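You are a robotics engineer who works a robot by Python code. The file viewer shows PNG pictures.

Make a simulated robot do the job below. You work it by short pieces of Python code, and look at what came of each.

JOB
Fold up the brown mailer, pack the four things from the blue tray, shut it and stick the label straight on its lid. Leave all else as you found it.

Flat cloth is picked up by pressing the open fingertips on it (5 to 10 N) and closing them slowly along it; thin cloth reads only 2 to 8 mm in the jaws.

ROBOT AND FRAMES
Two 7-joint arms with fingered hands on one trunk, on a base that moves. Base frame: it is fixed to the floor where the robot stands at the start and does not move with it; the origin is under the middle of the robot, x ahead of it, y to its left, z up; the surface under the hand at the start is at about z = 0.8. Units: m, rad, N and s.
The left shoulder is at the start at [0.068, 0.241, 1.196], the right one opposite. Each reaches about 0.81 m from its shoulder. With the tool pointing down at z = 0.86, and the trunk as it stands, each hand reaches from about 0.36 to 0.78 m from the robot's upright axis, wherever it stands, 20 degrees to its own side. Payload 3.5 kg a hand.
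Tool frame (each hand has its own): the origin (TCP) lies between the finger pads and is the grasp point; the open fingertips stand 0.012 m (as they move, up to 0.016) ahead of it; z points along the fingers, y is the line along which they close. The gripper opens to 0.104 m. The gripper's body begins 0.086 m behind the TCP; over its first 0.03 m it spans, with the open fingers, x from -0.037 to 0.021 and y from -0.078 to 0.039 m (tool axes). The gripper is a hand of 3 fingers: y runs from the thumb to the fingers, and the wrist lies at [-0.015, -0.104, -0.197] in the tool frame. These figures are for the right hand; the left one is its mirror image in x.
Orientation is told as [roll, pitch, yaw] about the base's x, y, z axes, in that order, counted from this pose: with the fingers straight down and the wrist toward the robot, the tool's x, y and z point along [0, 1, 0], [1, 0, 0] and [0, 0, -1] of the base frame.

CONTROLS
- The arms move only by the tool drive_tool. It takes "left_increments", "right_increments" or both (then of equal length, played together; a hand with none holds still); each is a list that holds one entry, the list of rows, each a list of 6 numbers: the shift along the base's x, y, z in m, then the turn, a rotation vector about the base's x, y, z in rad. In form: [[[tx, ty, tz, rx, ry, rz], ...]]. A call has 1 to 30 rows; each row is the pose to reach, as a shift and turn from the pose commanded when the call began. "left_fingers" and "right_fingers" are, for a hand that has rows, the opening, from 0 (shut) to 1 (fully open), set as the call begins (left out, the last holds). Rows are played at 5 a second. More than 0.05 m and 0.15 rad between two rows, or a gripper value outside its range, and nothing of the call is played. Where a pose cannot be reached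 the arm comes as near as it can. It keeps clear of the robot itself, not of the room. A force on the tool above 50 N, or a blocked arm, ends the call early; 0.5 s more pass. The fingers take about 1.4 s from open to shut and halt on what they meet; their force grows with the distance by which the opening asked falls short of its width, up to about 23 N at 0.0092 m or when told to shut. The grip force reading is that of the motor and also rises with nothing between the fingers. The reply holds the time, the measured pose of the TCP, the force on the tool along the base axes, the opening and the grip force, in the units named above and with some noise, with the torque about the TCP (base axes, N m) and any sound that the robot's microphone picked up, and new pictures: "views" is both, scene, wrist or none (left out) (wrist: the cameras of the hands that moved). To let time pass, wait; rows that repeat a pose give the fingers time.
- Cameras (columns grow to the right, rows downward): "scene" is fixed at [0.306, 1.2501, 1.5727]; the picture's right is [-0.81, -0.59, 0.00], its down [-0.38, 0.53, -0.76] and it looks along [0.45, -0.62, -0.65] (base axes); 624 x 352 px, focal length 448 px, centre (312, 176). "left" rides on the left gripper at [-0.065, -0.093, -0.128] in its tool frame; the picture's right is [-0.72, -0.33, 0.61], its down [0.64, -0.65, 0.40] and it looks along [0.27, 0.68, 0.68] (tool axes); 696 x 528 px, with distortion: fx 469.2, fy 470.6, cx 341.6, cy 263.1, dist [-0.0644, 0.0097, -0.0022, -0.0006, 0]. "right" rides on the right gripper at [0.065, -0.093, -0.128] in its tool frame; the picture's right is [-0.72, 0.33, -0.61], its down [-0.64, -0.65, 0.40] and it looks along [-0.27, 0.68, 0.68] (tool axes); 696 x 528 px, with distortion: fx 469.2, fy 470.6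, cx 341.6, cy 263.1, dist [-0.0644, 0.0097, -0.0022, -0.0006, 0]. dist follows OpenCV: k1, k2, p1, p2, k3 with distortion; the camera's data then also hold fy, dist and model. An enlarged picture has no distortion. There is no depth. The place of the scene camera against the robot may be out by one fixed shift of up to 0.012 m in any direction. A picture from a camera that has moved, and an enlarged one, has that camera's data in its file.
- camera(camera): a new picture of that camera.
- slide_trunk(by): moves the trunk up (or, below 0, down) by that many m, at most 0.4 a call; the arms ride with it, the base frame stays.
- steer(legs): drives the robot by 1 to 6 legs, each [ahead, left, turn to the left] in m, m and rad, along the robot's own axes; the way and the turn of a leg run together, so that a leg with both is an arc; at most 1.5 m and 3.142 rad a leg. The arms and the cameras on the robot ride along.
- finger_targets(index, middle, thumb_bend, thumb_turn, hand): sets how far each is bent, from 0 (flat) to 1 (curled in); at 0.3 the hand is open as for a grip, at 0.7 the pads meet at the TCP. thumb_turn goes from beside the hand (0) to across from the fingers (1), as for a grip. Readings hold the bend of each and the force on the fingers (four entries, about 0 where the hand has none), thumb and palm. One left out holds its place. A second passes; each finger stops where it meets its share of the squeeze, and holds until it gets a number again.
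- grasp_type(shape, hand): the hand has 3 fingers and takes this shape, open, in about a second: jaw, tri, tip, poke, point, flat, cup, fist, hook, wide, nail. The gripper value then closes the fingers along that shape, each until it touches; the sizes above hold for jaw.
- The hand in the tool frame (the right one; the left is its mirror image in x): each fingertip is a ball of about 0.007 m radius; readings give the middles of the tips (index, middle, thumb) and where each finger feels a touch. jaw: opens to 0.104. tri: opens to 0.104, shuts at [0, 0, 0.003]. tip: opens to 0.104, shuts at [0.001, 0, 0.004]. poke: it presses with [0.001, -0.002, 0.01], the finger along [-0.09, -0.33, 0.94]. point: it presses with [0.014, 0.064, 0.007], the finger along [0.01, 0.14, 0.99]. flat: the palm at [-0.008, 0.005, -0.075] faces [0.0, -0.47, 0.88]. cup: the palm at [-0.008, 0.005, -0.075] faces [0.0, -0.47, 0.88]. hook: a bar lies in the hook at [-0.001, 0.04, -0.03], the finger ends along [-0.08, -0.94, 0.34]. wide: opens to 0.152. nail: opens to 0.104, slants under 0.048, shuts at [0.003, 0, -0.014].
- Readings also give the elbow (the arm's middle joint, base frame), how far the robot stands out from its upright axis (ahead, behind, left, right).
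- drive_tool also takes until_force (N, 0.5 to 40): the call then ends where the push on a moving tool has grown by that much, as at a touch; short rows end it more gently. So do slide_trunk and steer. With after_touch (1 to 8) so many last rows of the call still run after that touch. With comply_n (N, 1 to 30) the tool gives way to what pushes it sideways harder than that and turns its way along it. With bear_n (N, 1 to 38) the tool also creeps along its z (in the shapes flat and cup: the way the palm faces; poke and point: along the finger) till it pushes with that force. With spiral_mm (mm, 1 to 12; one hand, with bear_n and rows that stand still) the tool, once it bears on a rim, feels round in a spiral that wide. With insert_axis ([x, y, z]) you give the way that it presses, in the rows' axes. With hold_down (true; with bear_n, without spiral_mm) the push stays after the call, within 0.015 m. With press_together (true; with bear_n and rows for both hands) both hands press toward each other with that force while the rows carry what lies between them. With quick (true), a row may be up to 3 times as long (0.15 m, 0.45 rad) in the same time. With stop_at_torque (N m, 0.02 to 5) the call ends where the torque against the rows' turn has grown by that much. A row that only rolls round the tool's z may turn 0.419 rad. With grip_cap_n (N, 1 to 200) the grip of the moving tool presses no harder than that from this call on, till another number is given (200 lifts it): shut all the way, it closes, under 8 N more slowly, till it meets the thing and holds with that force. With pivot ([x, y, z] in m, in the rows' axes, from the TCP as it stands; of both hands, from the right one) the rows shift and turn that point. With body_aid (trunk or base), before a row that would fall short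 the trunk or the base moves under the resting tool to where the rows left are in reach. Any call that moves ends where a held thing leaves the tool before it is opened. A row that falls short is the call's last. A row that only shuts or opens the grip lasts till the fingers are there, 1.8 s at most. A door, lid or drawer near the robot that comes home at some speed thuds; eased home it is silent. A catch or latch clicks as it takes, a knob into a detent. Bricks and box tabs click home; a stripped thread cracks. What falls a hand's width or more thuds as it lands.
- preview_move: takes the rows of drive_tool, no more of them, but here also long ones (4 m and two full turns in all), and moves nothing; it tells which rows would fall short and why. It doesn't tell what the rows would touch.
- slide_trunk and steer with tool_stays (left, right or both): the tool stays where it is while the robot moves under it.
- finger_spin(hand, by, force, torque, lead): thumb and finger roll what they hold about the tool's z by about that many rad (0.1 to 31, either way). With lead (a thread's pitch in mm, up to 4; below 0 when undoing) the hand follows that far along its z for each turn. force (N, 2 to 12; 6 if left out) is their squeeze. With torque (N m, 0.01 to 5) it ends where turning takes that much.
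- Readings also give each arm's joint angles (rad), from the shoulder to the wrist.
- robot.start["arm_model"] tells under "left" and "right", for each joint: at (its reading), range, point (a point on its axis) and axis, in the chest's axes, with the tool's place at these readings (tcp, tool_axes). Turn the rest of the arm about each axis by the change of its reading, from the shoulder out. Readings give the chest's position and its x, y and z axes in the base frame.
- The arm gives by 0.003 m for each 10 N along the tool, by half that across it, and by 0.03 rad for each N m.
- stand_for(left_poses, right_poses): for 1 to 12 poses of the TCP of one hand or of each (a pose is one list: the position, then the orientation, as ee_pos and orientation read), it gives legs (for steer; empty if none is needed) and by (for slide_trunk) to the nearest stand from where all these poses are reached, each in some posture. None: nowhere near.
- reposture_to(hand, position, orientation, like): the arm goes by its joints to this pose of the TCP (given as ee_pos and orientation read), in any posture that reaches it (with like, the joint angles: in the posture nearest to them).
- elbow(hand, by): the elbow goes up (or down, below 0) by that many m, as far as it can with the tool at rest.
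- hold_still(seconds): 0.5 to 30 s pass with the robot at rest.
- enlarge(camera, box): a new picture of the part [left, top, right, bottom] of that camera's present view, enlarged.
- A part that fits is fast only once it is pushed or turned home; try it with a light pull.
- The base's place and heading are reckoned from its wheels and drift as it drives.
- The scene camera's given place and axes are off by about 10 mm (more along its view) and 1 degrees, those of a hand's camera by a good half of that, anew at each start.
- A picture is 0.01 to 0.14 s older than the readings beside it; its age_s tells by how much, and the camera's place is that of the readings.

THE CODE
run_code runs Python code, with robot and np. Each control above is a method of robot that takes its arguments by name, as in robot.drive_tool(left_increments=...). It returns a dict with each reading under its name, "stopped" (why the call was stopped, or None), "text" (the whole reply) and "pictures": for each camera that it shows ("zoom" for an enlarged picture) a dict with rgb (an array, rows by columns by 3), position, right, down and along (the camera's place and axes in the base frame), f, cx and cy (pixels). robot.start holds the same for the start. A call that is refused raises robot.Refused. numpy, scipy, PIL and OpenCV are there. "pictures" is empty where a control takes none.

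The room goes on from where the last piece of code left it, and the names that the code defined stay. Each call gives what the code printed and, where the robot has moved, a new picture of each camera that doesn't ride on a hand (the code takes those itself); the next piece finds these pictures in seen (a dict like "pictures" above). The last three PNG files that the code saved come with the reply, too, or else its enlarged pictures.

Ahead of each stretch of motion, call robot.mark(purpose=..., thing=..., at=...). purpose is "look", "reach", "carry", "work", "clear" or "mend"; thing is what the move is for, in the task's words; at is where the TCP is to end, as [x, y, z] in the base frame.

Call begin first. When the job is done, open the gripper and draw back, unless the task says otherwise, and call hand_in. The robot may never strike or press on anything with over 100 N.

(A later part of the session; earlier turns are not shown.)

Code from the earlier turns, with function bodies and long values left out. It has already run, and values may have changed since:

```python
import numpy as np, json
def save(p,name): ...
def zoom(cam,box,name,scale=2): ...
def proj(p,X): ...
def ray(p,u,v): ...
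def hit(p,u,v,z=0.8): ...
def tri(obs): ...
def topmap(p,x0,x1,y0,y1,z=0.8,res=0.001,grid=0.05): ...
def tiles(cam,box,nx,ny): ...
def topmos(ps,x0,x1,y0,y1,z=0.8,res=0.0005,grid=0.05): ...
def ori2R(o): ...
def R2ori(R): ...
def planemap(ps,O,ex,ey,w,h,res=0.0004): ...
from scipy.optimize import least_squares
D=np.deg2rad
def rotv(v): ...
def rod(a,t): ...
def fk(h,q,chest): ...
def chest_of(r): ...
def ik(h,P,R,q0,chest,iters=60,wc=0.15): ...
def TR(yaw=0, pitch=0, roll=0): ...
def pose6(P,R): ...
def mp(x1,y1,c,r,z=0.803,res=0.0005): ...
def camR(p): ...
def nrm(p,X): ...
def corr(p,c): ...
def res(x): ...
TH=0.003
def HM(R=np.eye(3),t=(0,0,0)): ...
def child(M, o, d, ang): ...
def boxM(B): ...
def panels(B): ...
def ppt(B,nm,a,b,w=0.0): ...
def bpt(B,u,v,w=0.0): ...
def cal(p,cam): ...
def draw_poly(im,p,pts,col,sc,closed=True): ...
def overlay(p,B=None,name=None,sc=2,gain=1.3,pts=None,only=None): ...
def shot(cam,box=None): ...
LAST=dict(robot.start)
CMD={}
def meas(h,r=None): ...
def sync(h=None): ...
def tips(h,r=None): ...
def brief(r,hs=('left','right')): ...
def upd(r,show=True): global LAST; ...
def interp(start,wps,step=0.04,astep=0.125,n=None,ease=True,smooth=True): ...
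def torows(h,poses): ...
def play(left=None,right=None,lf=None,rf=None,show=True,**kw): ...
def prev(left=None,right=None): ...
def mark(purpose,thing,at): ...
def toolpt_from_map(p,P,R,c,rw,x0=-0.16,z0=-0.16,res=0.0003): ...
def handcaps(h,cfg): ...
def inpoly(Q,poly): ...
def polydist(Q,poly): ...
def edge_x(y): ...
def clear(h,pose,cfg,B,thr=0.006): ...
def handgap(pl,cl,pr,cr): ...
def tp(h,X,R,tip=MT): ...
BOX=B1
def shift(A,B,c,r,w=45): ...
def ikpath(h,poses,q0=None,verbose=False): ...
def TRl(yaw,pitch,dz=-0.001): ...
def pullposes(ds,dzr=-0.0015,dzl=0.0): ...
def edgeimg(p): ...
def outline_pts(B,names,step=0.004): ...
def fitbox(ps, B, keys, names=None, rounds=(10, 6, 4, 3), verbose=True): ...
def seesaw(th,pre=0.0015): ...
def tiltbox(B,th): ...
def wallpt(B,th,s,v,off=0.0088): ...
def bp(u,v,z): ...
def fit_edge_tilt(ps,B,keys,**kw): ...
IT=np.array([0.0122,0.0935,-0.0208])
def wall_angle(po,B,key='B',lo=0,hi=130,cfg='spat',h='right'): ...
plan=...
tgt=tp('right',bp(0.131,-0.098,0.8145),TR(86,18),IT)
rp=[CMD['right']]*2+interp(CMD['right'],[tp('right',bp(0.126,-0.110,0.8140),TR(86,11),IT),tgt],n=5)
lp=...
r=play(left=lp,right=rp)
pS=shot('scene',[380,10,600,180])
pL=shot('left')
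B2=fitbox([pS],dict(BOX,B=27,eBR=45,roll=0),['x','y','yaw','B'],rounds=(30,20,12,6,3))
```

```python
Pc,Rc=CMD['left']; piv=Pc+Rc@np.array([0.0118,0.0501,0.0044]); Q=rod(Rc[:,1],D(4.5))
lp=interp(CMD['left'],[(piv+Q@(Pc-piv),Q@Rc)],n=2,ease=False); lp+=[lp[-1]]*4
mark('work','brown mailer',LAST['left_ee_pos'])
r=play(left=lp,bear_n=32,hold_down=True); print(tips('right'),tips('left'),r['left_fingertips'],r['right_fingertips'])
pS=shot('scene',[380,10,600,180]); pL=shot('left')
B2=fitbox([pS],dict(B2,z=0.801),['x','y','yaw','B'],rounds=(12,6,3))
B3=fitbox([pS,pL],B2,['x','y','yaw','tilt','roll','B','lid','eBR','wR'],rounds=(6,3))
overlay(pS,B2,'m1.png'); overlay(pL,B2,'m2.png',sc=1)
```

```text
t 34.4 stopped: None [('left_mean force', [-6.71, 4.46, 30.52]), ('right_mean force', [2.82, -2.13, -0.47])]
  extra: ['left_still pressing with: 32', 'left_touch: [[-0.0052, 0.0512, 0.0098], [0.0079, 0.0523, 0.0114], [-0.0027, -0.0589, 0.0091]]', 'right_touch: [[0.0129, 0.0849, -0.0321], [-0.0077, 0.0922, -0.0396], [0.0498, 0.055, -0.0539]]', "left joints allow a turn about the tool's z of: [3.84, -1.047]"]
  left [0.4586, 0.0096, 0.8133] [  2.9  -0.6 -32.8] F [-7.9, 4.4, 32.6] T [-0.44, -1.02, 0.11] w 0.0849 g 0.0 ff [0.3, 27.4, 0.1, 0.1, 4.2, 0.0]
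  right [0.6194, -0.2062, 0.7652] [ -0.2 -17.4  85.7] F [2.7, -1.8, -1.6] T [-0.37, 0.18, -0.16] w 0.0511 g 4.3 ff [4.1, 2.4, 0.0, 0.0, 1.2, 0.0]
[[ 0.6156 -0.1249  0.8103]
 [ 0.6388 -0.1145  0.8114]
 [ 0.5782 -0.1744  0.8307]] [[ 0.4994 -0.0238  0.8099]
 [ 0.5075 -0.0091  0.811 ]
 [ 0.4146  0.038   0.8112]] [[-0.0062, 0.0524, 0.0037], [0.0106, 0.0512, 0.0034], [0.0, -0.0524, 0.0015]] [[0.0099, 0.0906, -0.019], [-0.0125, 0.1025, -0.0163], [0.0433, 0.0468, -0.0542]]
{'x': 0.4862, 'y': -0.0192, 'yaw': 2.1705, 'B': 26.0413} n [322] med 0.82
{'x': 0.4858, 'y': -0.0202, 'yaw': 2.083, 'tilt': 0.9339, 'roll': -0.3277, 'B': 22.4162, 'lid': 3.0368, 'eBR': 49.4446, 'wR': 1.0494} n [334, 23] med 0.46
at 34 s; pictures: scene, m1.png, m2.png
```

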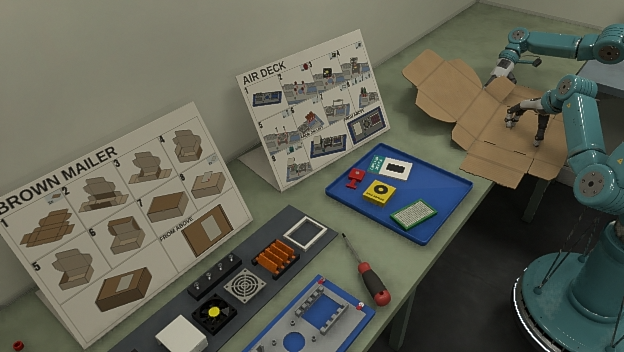

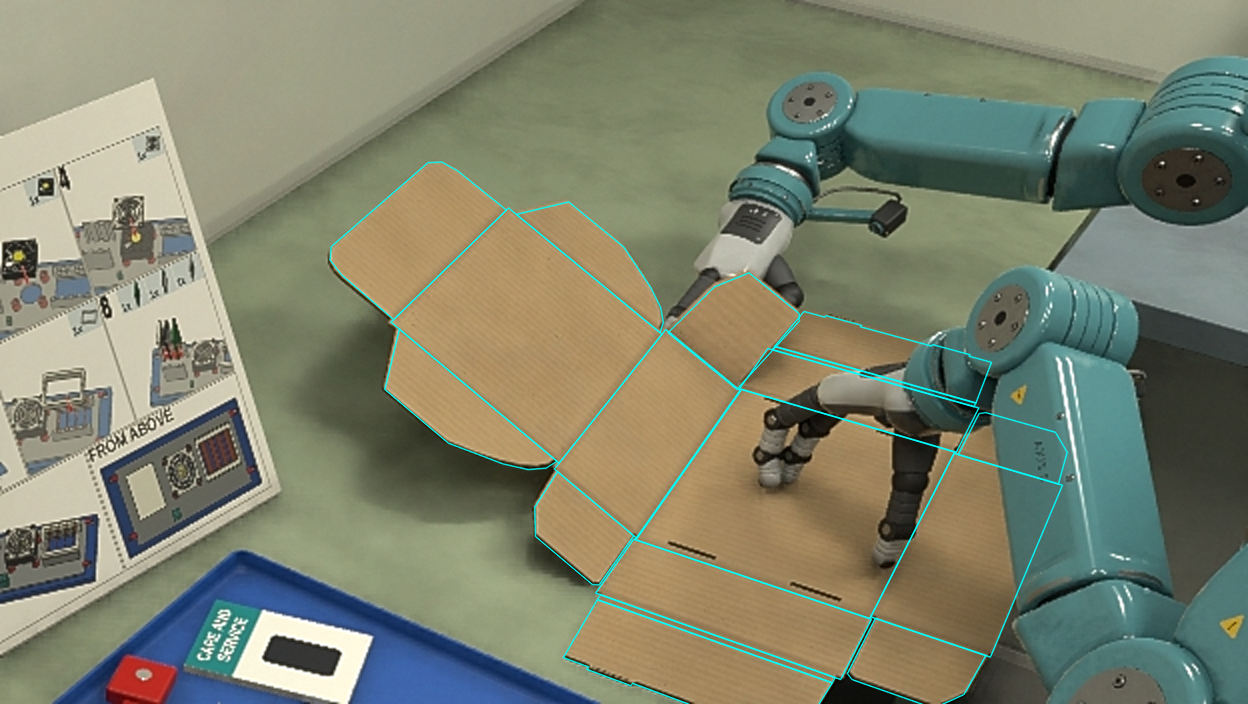

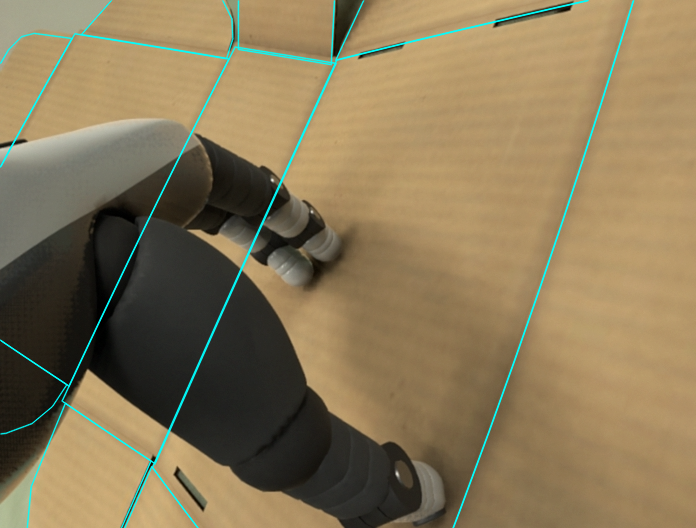

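```python
BOX.update(x=0.486,y=-0.0197,yaw=2.1,z=0.801)
U=boxM(BOX)[:3,0]; V=boxM(BOX)[:3,1]
plan=[(30,0.052,88,18,-0.104),(42,0.056,90,19,-0.100),(55,0.058,93,20,-0.095),(68,0.060,96,20,-0.09)]
rw=[tp('right',wallpt(BOX,th,s,v,0.006),TR(yaw,pit),IT) for th,s,yaw,pit,v in plan]
rp=interp(CMD['right'],rw,step=0.009)
print(len(rp),ikpath('right',rp))
mark('work','brown mailer',rp[-1][0])
r=play(right=rp+[rp[-1]]*2); print(tips('right'),r['right_fingertips'])
pS=shot('scene',[380,0,600,170]); pL=shot('left')
B2=fitbox([pS],dict(BOX,B=66,eBR=50),['x','y','yaw','B'],rounds=(25,12,6,3))
overlay(pS,B2,'m1.png'); overlay(pL,B2,'m2.png',sc=1)
```

```text
6 ('err 0.0000 margin 0.45 elbow z 1.001', array([ 0.97,  0.27, -0.41,  0.64,  1.48, -1.56, -1.75]))
t 36.5 stopped: None [('left_mean force', [-5.15, 7.11, 32.8]), ('right_mean force', [4.43, -2.57, -3.0])]
  extra: ['left_still pressing with: 32', 'left_touch: [[-0.006, 0.051, 0.0111], [0.007, 0.0534, 0.0127], [-0.0024, -0.0584, 0.0098]]', 'right_touch: [[0.0154, 0.0747, -0.0339], -, [0.0623, 0.0472, -0.0443]]', "right joints allow a turn about the tool's z of: [4.014, -0.175]"]
  left [0.4596, 0.0111, 0.8133] [  3.   -0.6 -32.1] F [-6.2, 8.1, 31.2] T [-0.45, -1.24, 0.41] w 0.088 g 0.1 ff [0.4, 28.6, 0.0, 0.0, 2.8, 0.0]
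  right [0.617, -0.1861, 0.804] [ -0.4 -20.1  95.9] F [4.3, -3.9, -3.4] T [-0.01, 0.17, -0.11] w 0.059 g 2.3 ff [4.4, 0.0, 0.1, 0.0, 1.1, 0.1]
[[ 0.6004 -0.1102  0.8512]
 [ 0.6183 -0.0933  0.857 ]
 [ 0.5606 -0.17    0.8601]] [[0.0086, 0.0887, -0.0178], [-0.011, 0.1048, -0.018], [0.0541, 0.0398, -0.0455]]
{'x': 0.4781, 'y': -0.0185, 'yaw': 0.9026, 'B': 61.6139} n [63] med 0.87
at 37 s; pictures: scene, m1.png, m2.png
```

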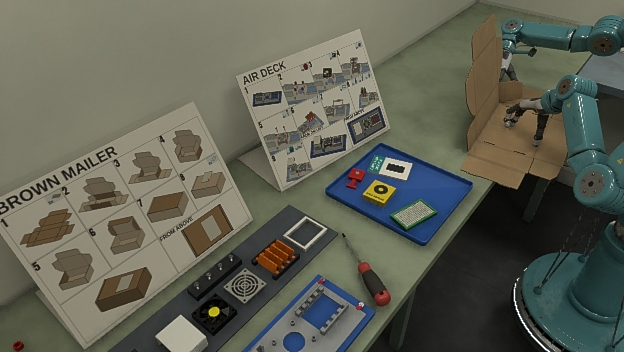

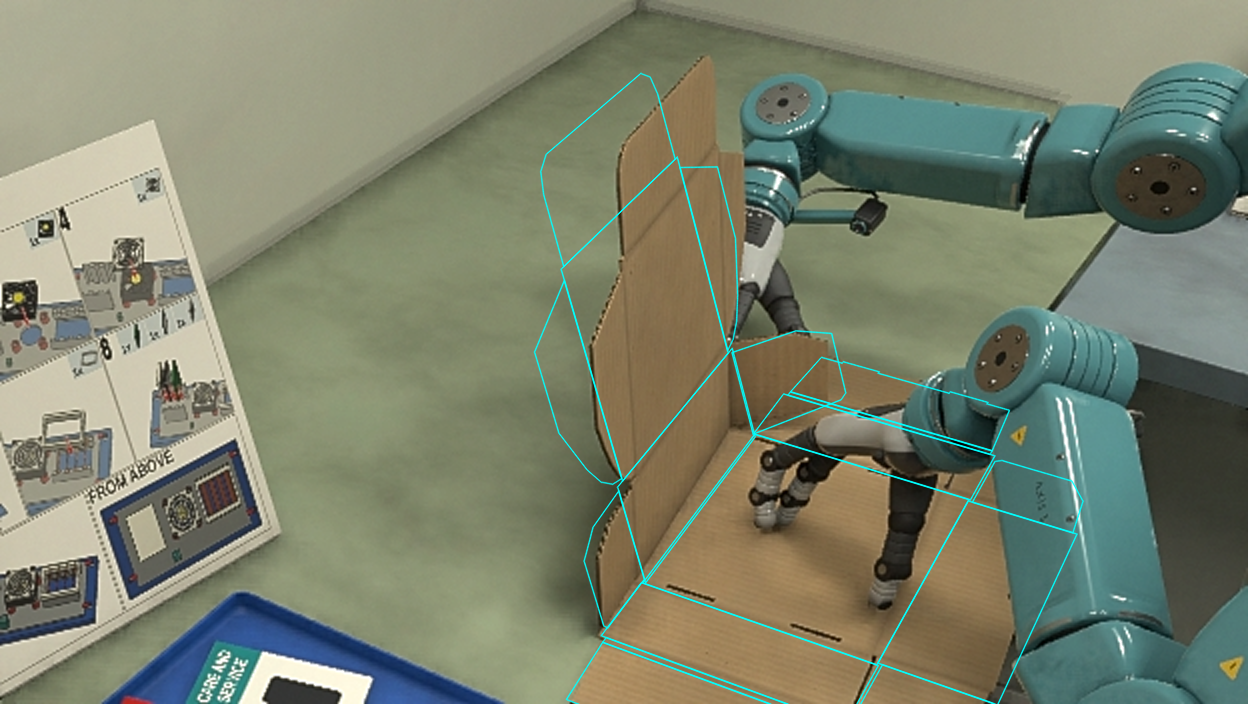

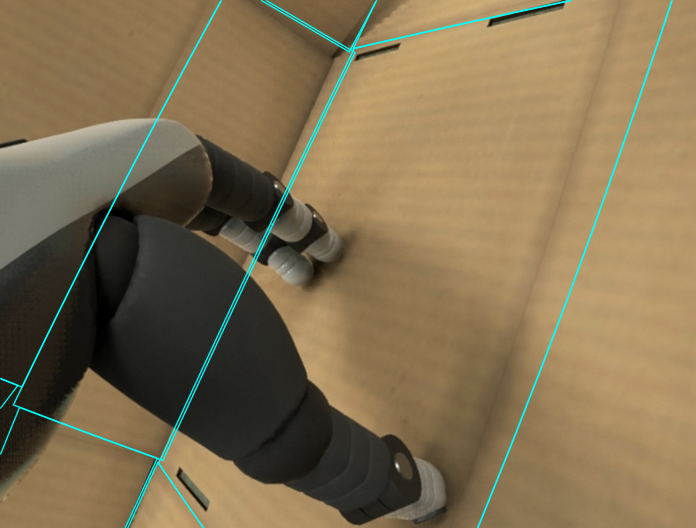

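```python
B2=fitbox([pS],dict(BOX,B=75,eBR=50,yaw=3),['B','lid'],rounds=(15,8,4))
B2=fitbox([pS],B2,['x','y','yaw','B','lid','eBR'],rounds=(10,6,3))
overlay(pS,B2,'m1.png'); overlay(pL,B2,'m2.png',sc=1)
overlay(shot('scene',[560,20,624,90]),None,'m3.png')
```

```text
{'B': 68.2218, 'lid': 12.7011} n [104] med 0.86
{'x': 0.4883, 'y': -0.024, 'yaw': 3.364, 'B': 68.4079, 'lid': 16.5185, 'eBR': 58.4576} n [98] med 0.2
at 37 s; pictures: m1.png, m2.png, m3.png
```

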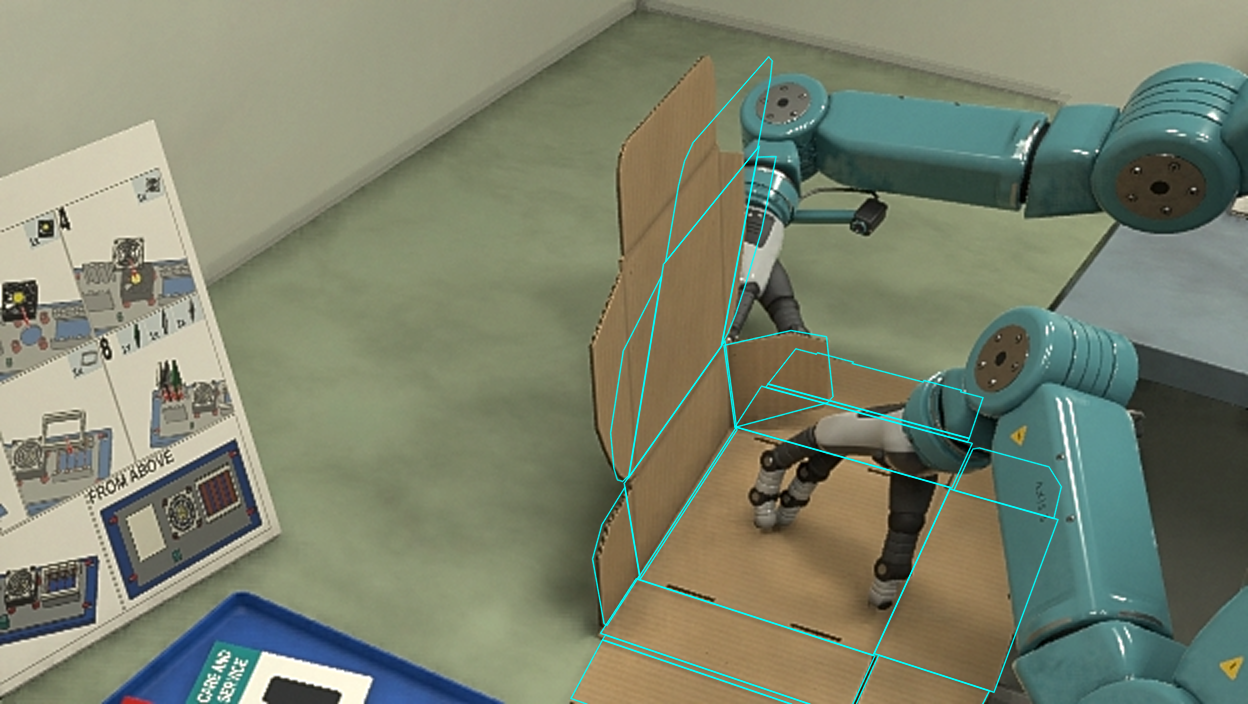

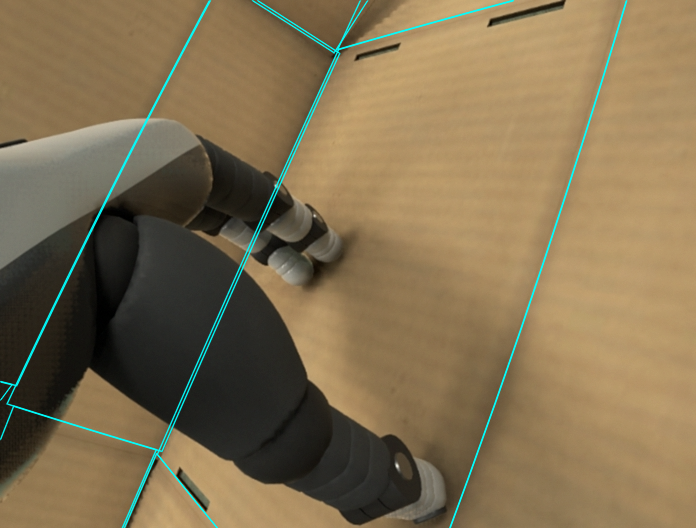

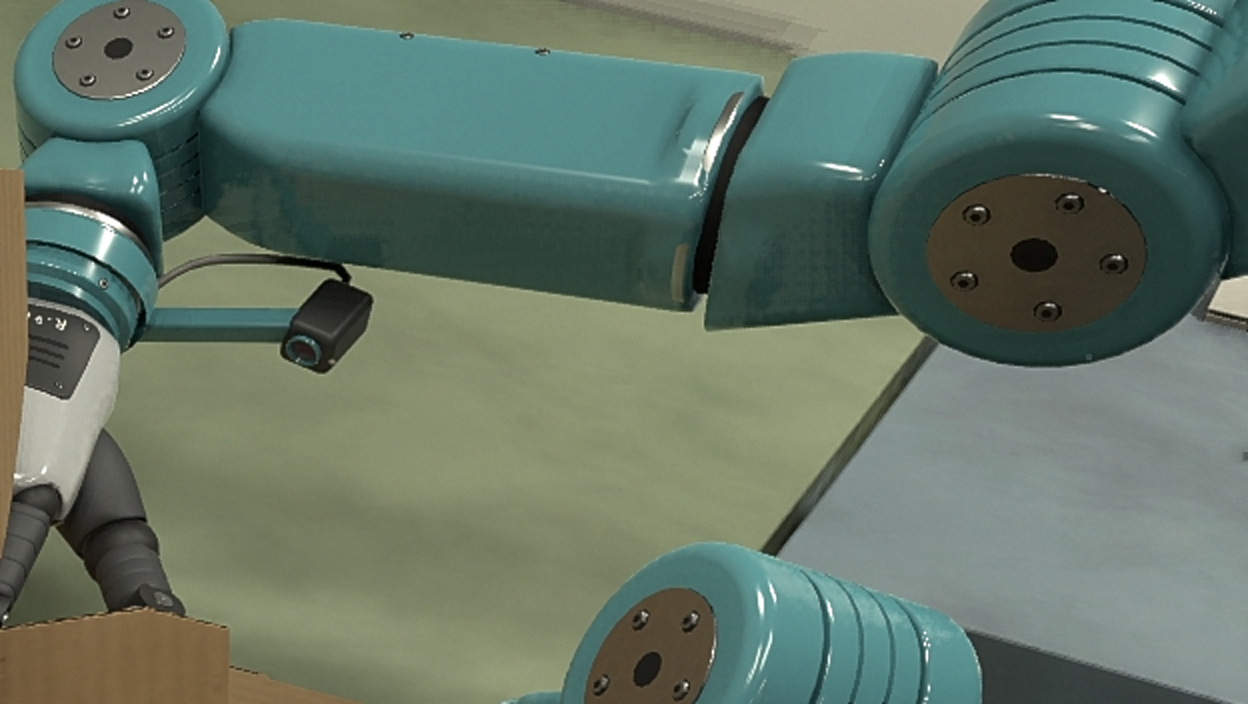

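```python
NP={'sFL':('base',-0.0423,0.1167),'sBL':('base',0.0423,0.1167),'sFR':('base',-0.0423,-0.1167),'sBR':('base',0.0423,-0.1167),
'cBL':('base',0.08,0.122),'cBR':('base',0.08,-0.122),'cFL':('base',-0.08,0.122),'cFR':('base',-0.08,-0.122),
'BtL':('B',0.0755,0.1208),'BtR':('B',0.0755,-0.1208),'FtL':('F',0.0753,-0.1208),'FtR':('F',0.0753,0.1208),'notch':('F',0.0753,0),
'lidL':('lid',0.157,0.1115),'lidR':('lid',0.157,-0.1115),'flapL':('flap',0.064,0.101),'flapR':('flap',0.064,-0.101),
'wL1':('wL',0.0666,-0.126),'wL2':('wL',0.0666,-0.068),'wR1':('wR',0.0666,0.126),'wR2':('wR',0.0666,0.068)}
for nm,s in [('eFL',-1),('eFR',1),('eBL',1),('eBR',-1)]:
    NP[nm+'1']=(nm,0.0745,-s*0.057); NP[nm+'2']=(nm,0.0495,-s*0.0697); NP[nm+'3']=(nm,0.0745,-s*0.007)
for nm,s in [('L',1),('R',-1)]:
    NP['s'+nm+'f']=('s'+nm,0.0762,s*0.081); NP['s'+nm+'b']=('s'+nm,0.0762,-s*0.081)
    NP['i'+nm+'f']=('i'+nm,0.0728,s*0.074); NP['i'+nm+'b']=('i'+nm,0.0728,-s*0.074)
def npt(B,k,w=TH/2): 
    n,a,b=NP[k] if isinstance(k,str) else k; return ppt(B,n,a,b,w)
def fitpts(obs,B,keys,verbose=True):
    # obs: list of (picture, display scale, {name:(u,v)})
    B=dict(B); sc=np.array([0.001 if k in ('x','y','z') else 1.0 for k in keys]); x0=np.array([B.get(k,0) for k in keys],float)
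    def f(x):
        Bx=dict(B); Bx.update(zip(keys,x0+x*sc)); o=[]
        for p,s,d in obs:
            for k,uv in d.items():
                q,z=proj(p,npt(Bx,k)); o+=list((q-((np.array(uv)+0.5)/s-0.5))*z/p['f']*1000)
        return np.r_[o,0.01*x]
    so=least_squares(f,np.zeros(len(keys)),loss='soft_l1',f_scale=1.5); B.update(zip(keys,map(float,x0+so.x*sc)))
    if verbose: print({k:round(B[k],4) for k in keys}); print('  res',dict(zip([k for p,s,d in obs for k in d],np.round(np.linalg.norm(so.fun[:-len(keys)].reshape(-1,2),axis=1),1).tolist())))
    return B
B2=fitpts([(pS,2,{'sFL':(815,632),'sBL':(692,593),'lidR':(719,152),'lidL':(620,262),'BtR':(728,342),'BtL':(628,484),'eBR1':(827,340),'eBR2':(795,332)}),(pL,1,{'sBR':(378,51),'sFR':(526,14),'sBL':(193,489)})],dict(BOX,B=70,eBR=55),['x','y','yaw','B','lid','eBR'])
overlay(pS,B2,'m1.png')
```

```text
{'x': 0.4881, 'y': -0.0206, 'yaw': 3.3888, 'B': 71.4007, 'lid': 2.4164, 'eBR': 55.097}
  res {'sFL': 1.6, 'sBL': 2.3, 'lidR': 5.3, 'lidL': 0.4, 'BtR': 0.3, 'BtL': 0.9, 'eBR1': 0.2, 'eBR2': 1.6, 'sBR': 0.3, 'sFR': 0.7}
at 37 s; pictures: m1.png
```

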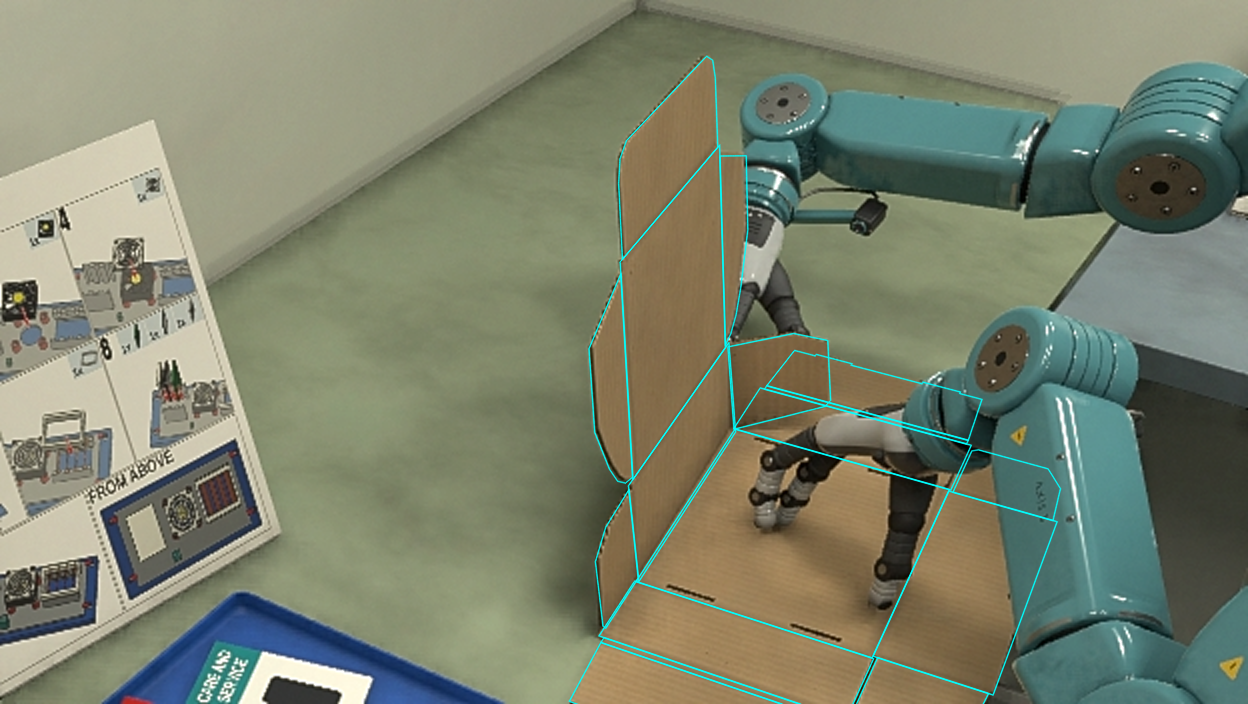

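```python
BOX.update(x=0.4885,y=-0.0206,yaw=3.4,B=71,lid=2,eBR=55)
U=boxM(BOX)[:3,0]; V=boxM(BOX)[:3,1]
rw=[tp('right',bp(0.122,-0.125,0.852),TR(96,19),IT),tp('right',bp(0.118,-0.175,0.853),TR(95,16),IT),tp('right',bp(0.095,-0.215,0.853),TR(93,12),IT)]
rp=interp(CMD['right'],rw,step=0.025)
print(len(rp),ikpath('right',rp))
mark('clear','brown mailer',rp[-1][0])
r=play(right=rp); print(tips('right'),r['right_fingertips'])
pS=shot('scene',[380,0,600,170]); pL=shot('left'); pR=shot('right')
B2=dict(BOX,B=58,eBR=42,lid=0)
overlay(pS,B2,'m1.png'); overlay(pL,B2,'m2.png',sc=1); overlay(pR,B2,'m3.png',sc=1)
```

```text
7 ('err 0.0100 margin 0.08 elbow z 1.040', array([ 1.  ,  0.48, -0.43,  0.64,  1.47, -1.65, -1.8 ]))
t 37.9 stopped: stopped in row 3 (right hand): the held thing left the tool; the commanded pose is now the measured one []
  extra: ['left_still pressing with: 32', 'left_touch: [[-0.0067, 0.051, 0.0113], [0.007, 0.0527, 0.0115], [0.0005, -0.053, 0.0099]]', 'right_touch: [[0.013, 0.0952, -0.0235], -, -]', 'right hand out of reach, approached as far as the arm can: row 2 (row 2: the arm is stretched; short by 0.009 m and 0.0 rad)', "right joints allow a turn about the tool's z of: [0.0, 0.0]", 'stopped in row 3 (right hand): the held thing left the tool; the commanded pose is now the measured one']
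  left [0.4599, 0.0113, 0.8133] [  3.   -0.6 -32.3] F [-4.4, 8.0, 31.4] T [-0.51, -1.28, 0.31] w 0.0921 g 0.0 ff [0.3, 28.9, 0.0, 0.0, 2.1, 0.1]
  right [0.6333, -0.2089, 0.8035] [ -0.5 -19.   95.6] F [2.3, -1.5, -1.3] T [-0.01, 0.06, -0.18] w 0.0522 g 1.5 ff [2.6, 0.0, 0.1, 0.0, 0.2, 0.1]
[[ 0.6172 -0.13    0.8499]
 [ 0.6349 -0.1151  0.8548]
 [ 0.5844 -0.1887  0.8564]] [[0.0081, 0.0908, -0.0178], [-0.011, 0.1048, -0.018], [0.0463, 0.0408, -0.0423]]
at 38 s; pictures: scene, m1.png, m2.png, m3.png
```

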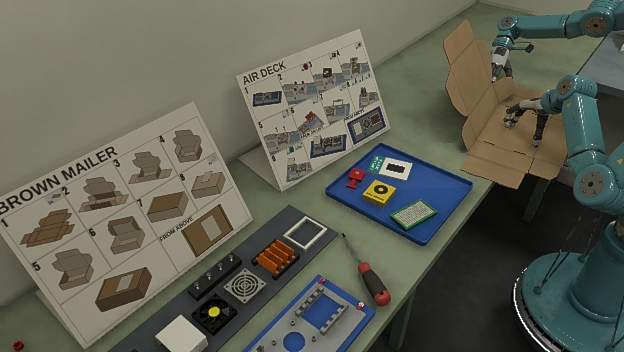

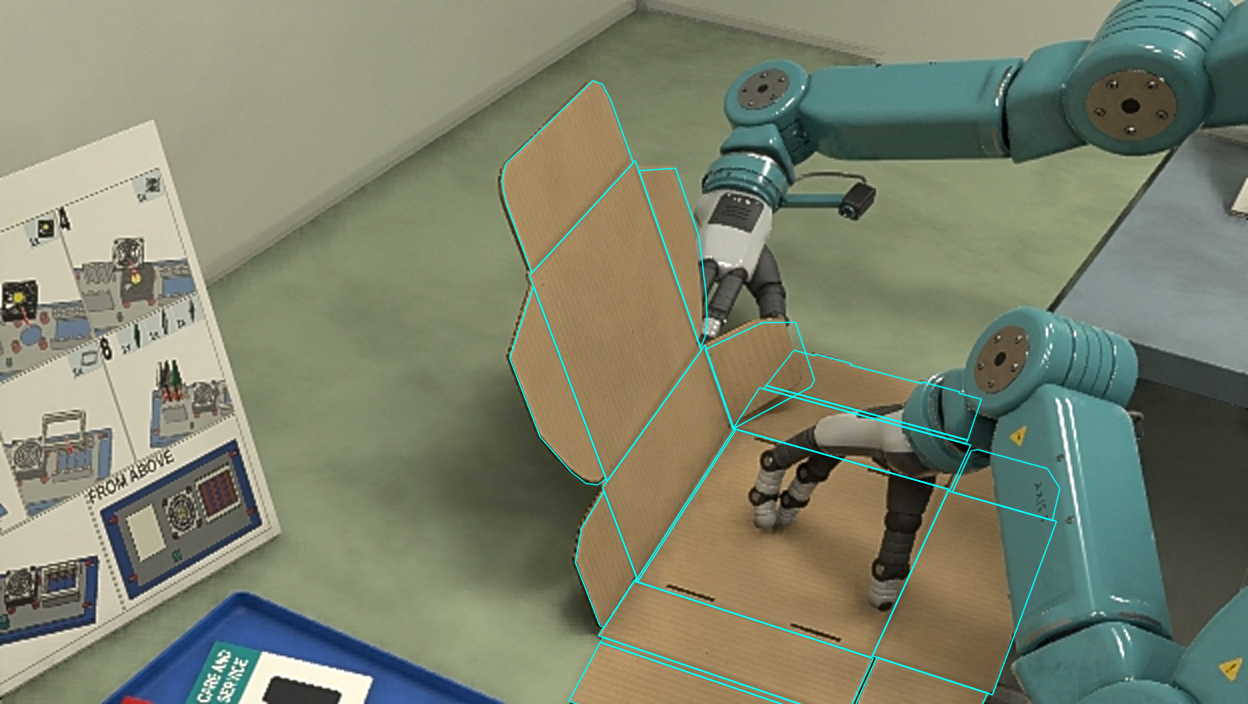

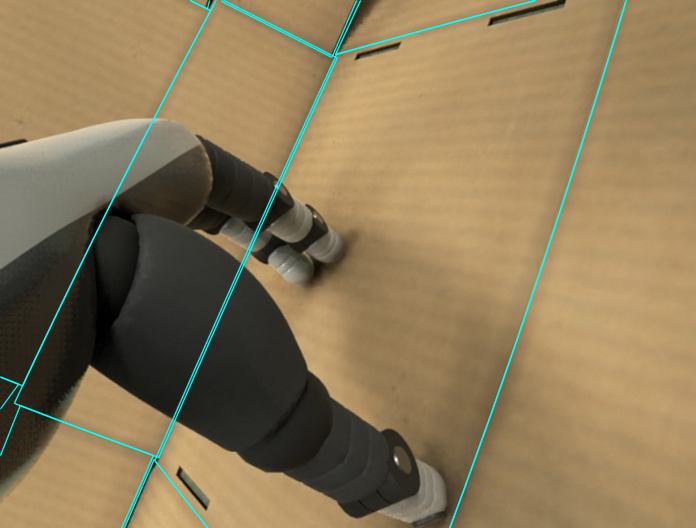

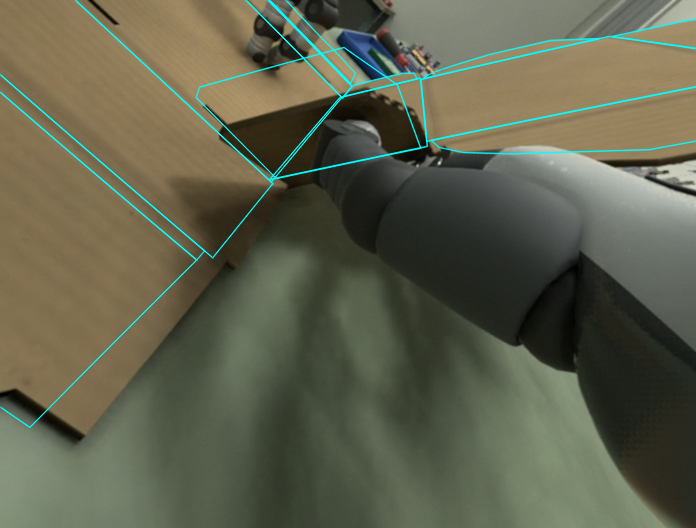

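```python
def play_all(left=None,right=None,tries=3,**kw):
    # go on along the same path if only the 'held thing left' guard ended the call
    while True:
        r=play(left=left,right=right,**kw); tries-=1
        if not(r['stopped'] and 'held thing left' in r['stopped'] and tries>0): return r
        k=int(r['stopped'].split('row ')[1].split()[0].strip(':'))
        def rest(h,p):
            if not p: return None
            q=p[min(k,len(p)-1):]; return interp(CMD[h],[q[0]],step=0.045,astep=0.14,ease=False)+q[1:]
        left,right=rest('left',left),rest('right',right)
plan=[(66,0.060,95,18,-0.098),(78,0.061,97,18,-0.095),(88,0.062,98,18,-0.095),(95,0.062,98,18,-0.095)]
rw=[tp('right',wallpt(BOX,th,s,v,0.005),TR(yaw,pit),IT) for th,s,yaw,pit,v in plan]
rp=interp(CMD['right'],rw,step=0.011)
print(len(rp),ikpath('right',rp))
mark('work','brown mailer',rp[-1][0])
r=play(right=rp+[rp[-1]]*2); print(tips('right'),r['right_fingertips'])
pS=shot('scene',[400,0,620,170]); pL=shot('left'); pR=shot('right')
B2=dict(BOX,B=92,eBR=50,lid=0)
overlay(pS,B2,'m1.png'); overlay(pL,B2,'m2.png',sc=1); overlay(pR,B2,'m3.png',sc=1)
```

```text
5 ('err 0.0000 margin 0.40 elbow z 1.003', array([ 0.88,  0.35, -0.44,  0.9 ,  1.5 , -1.59, -1.62]))
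t 39.5 stopped: None [('left_mean force', [-4.45, 7.72, 31.21]), ('right_mean force', [5.3, -1.86, -2.26])]
  extra: ['left_still pressing with: 32', 'left_touch: [-, [0.0068, 0.0526, 0.0108], [-0.0033, -0.0575, 0.0097]]', 'right_touch: [[0.0141, 0.0785, -0.0295], -, [0.0511, 0.0485, -0.0377]]', "right joints allow a turn about the tool's z of: [2.618, -0.349]"]
  left [0.46, 0.0113, 0.8132] [  3.1  -0.7 -32.2] F [-4.8, 7.5, 31.2] T [-0.44, -1.13, 0.27] w 0.0869 g 0.1 ff [0.1, 28.0, 0.0, 0.0, 3.5, 0.0]
  right [0.5983, -0.1905, 0.814] [  0.5 -18.2  97.2] F [5.7, -0.8, -1.8] T [-0.07, 0.19, -0.25] w 0.0513 g 3.2 ff [3.8, 0.0, 0.0, 0.0, 2.3, 0.0]
[[ 0.5808 -0.1123  0.8593]
 [ 0.5975 -0.0958  0.8637]
 [ 0.5516 -0.1703  0.8649]] [[0.0077, 0.0899, -0.0181], [-0.011, 0.1048, -0.018], [0.0441, 0.0405, -0.0399]]
at 40 s; pictures: scene, m1.png, m2.png, m3.png
```

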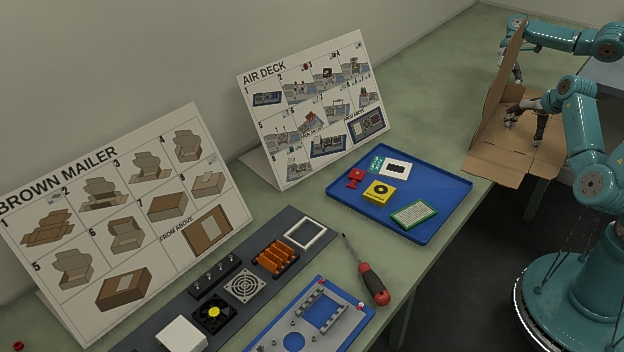

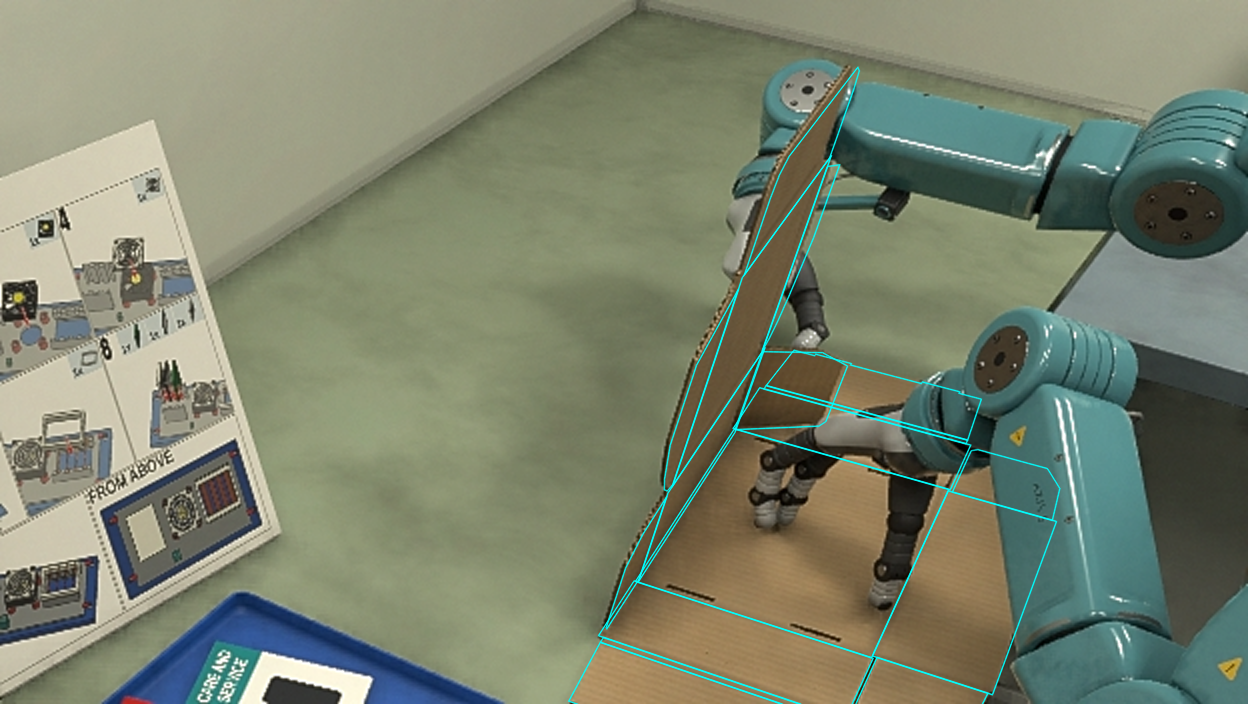

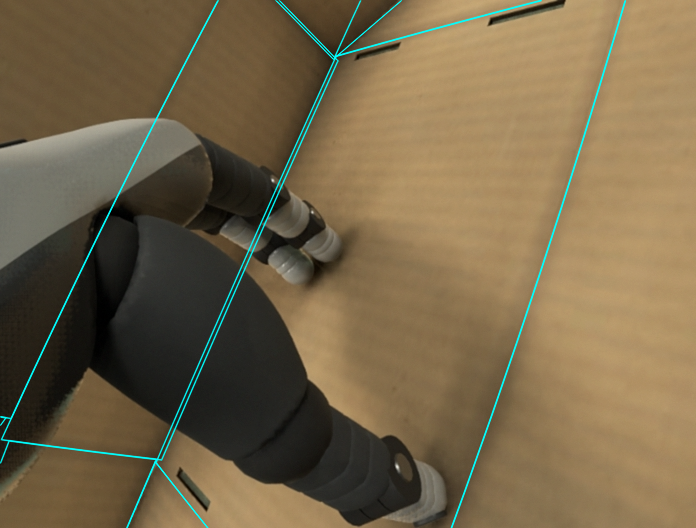

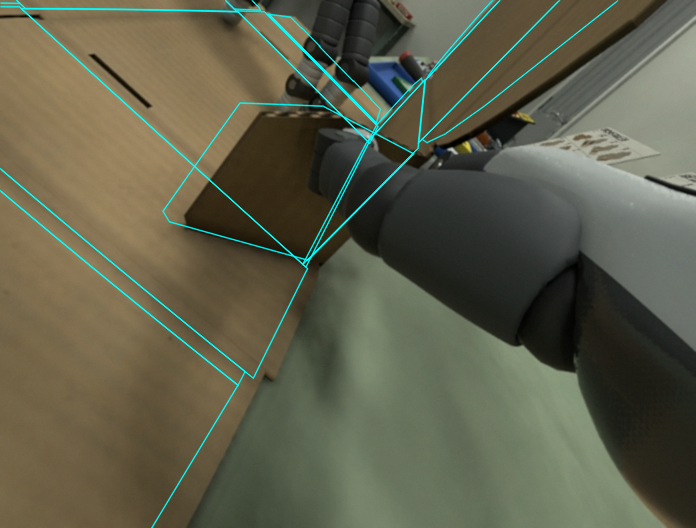

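```python
rw=[tp('right',bp(0.092,-0.135,0.860),TR(96,17),IT),tp('right',bp(0.090,-0.185,0.857),TR(93,14),IT),tp('right',bp(0.075,-0.222,0.850),TR(91,11),IT)]
rp=interp(CMD['right'],rw,step=0.025)
print(len(rp),ikpath('right',rp))
mark('reach','brown mailer',rp[-1][0])
r=play_all(right=rp); print(tips('right'),r['right_fingertips'])
pS=shot('scene',[400,0,620,170]); pL=shot('left'); pR=shot('right')
B2=dict(BOX,B=66,eBR=30,lid=0)
overlay(pS,B2,'m1.png'); overlay(pR,B2,'m3.png',sc=2)
```

```text
7 ('err 0.0000 margin 0.35 elbow z 1.002', array([ 0.87,  0.62, -0.5 ,  0.9 ,  1.61, -1.57, -1.67]))
t 40.7 stopped: stopped in row 4 (right hand): the held thing left the tool; the commanded pose is now the measured one []
  extra: ['left_still pressing with: 32', 'left_touch: [-, [0.0072, 0.0528, 0.0123], [-0.0026, -0.0562, 0.0103]]', 'right_touch: [-, [-0.0083, 0.1096, -0.0118], -]', "right joints allow a turn about the tool's z of: [4.189, -0.175]", 'stopped in row 4 (right hand): the held thing left the tool; the commanded pose is now the measured one']
  left [0.4599, 0.0108, 0.8134] [  3.2  -0.7 -32.3] F [-3.9, 7.6, 31.9] T [-0.43, -1.19, 0.28] w 0.0881 g 0.1 ff [0.0, 28.1, 0.0, 0.0, 3.0, 0.1]
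  right [0.6098, -0.2324, 0.8144] [  0.3 -17.4  95.3] F [1.8, -5.2, 0.2] T [0.23, 0.1, -0.14] w 0.0502 g 3.0 ff [0.0, 6.3, 0.0, 0.0, 0.1, 0.1]
t 42.7 stopped: None []
  extra: ['left_still pressing with: 32', 'left_touch: [-, [0.0068, 0.0532, 0.0109], [-0.0029, -0.058, 0.0098]]', "right joints allow a turn about the tool's z of: [4.538, -0.524]"]
  left [0.46, 0.0112, 0.8132] [  3.1  -0.5 -32.3] F [-2.3, 6.9, 30.5] T [-0.38, -1.04, 0.28] w 0.0868 g 0.1 ff [0.1, 26.4, 0.0, 0.0, 4.4, 0.1]
  right [0.5916, -0.3221, 0.8097] [  0.2 -10.9  91.5] F [0.1, 0.5, 0.9] T [0.0, -0.02, 0.0] w 0.0501 g 0.1 ff [0.0, 0.1, 0.0, 0.1, 0.0, 0.0]
[[ 0.578  -0.2354  0.846 ]
 [ 0.6004 -0.2219  0.8476]
 [ 0.5486 -0.2913  0.8565]] [[0.0114, 0.0923, -0.0191], [-0.0113, 0.1053, -0.0183], [0.0423, 0.0402, -0.0397]]
at 43 s; pictures: scene, m1.png, m3.png
```

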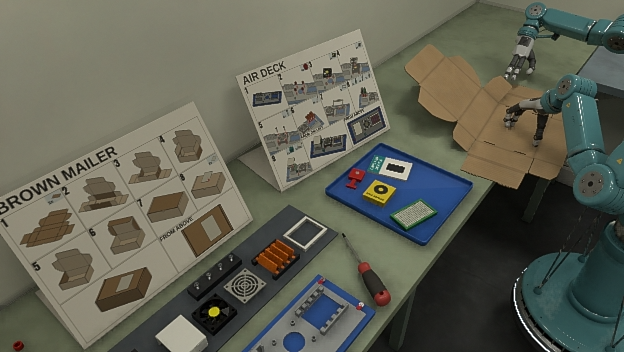

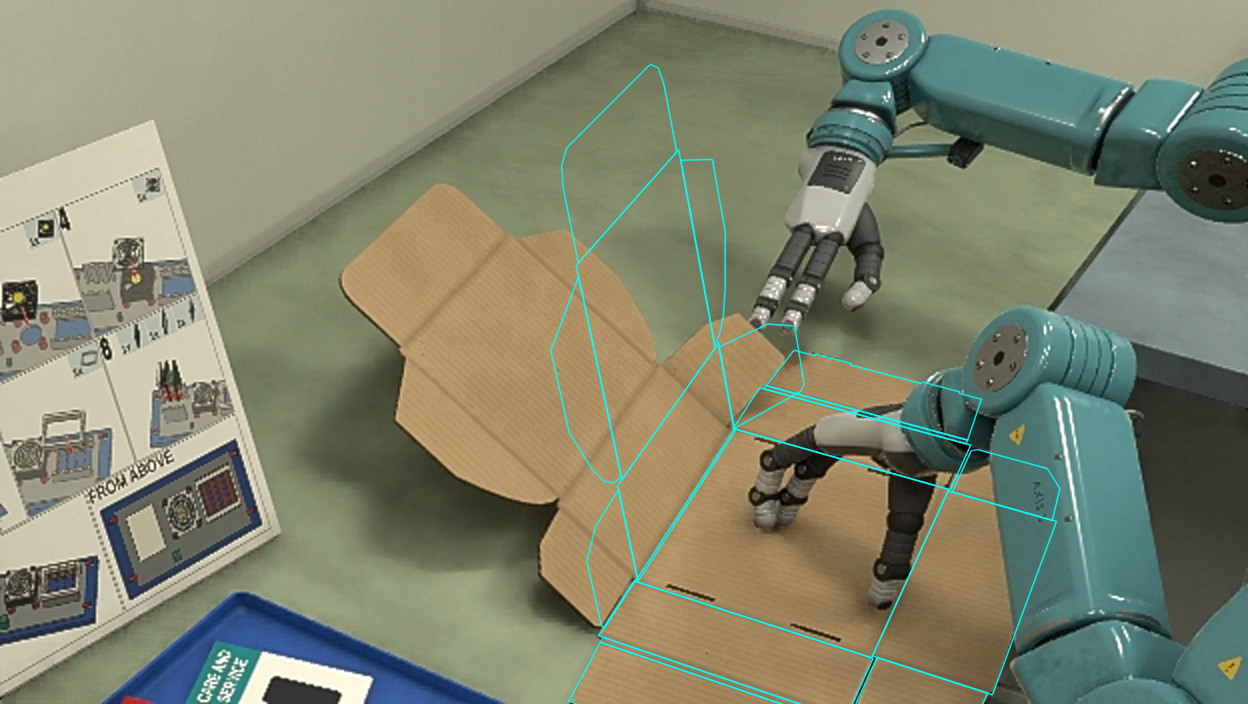

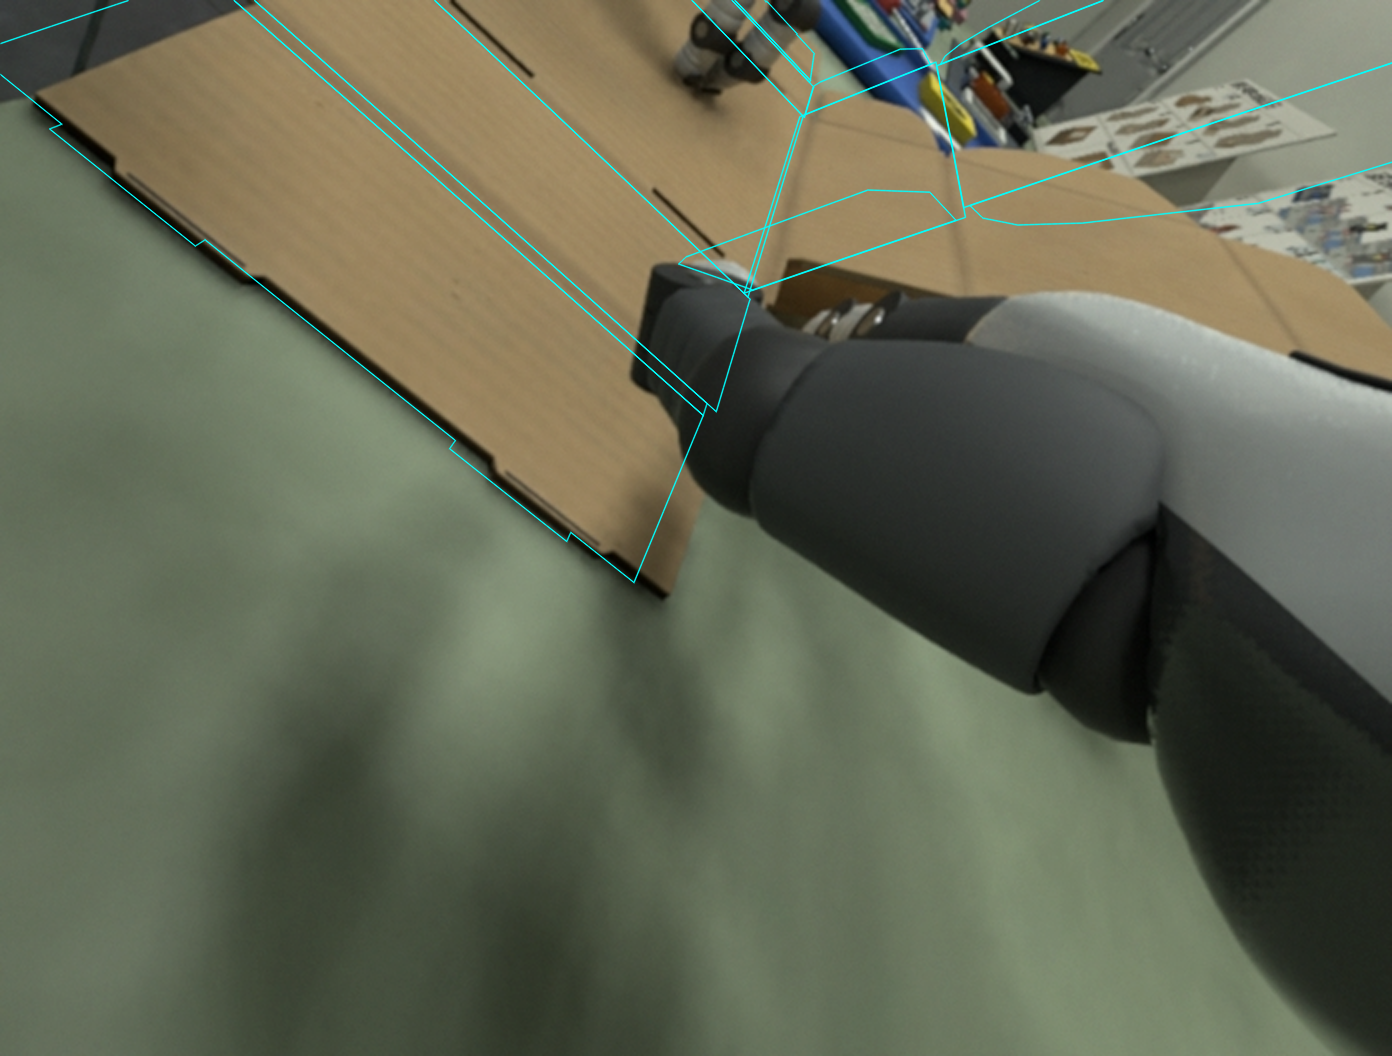

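```python
pS2=shot('scene',[395,30,555,130])
B2=fitbox([pS],dict(BOX,B=28,eBR=28,lid=0),['B','eBR'],rounds=(20,10,5,3))
B2=fitbox([pS,pS2],B2,['x','y','yaw','B','lid','eBR','wR','wL','eBL','flap'],rounds=(6,4,3))
overlay(pS2,B2,'m1.png'); overlay(pL,B2,'m2.png',sc=2)
pw=shot('right',[430,0,696,120]); overlay(pw,None,'m3.png')
```

```text
{'B': 29.4395, 'eBR': 36.6385} n [264] med 1.0
{'x': 0.4908, 'y': -0.0237, 'yaw': 4.0042, 'B': 28.3702, 'lid': 1.5701, 'eBR': 38.9004, 'wR': 2.9547, 'wL': -0.358, 'eBL': -2.7344, 'flap': 0.7903} n [302, 218] med 0.35
at 43 s; pictures: m1.png, m2.png, m3.png
```

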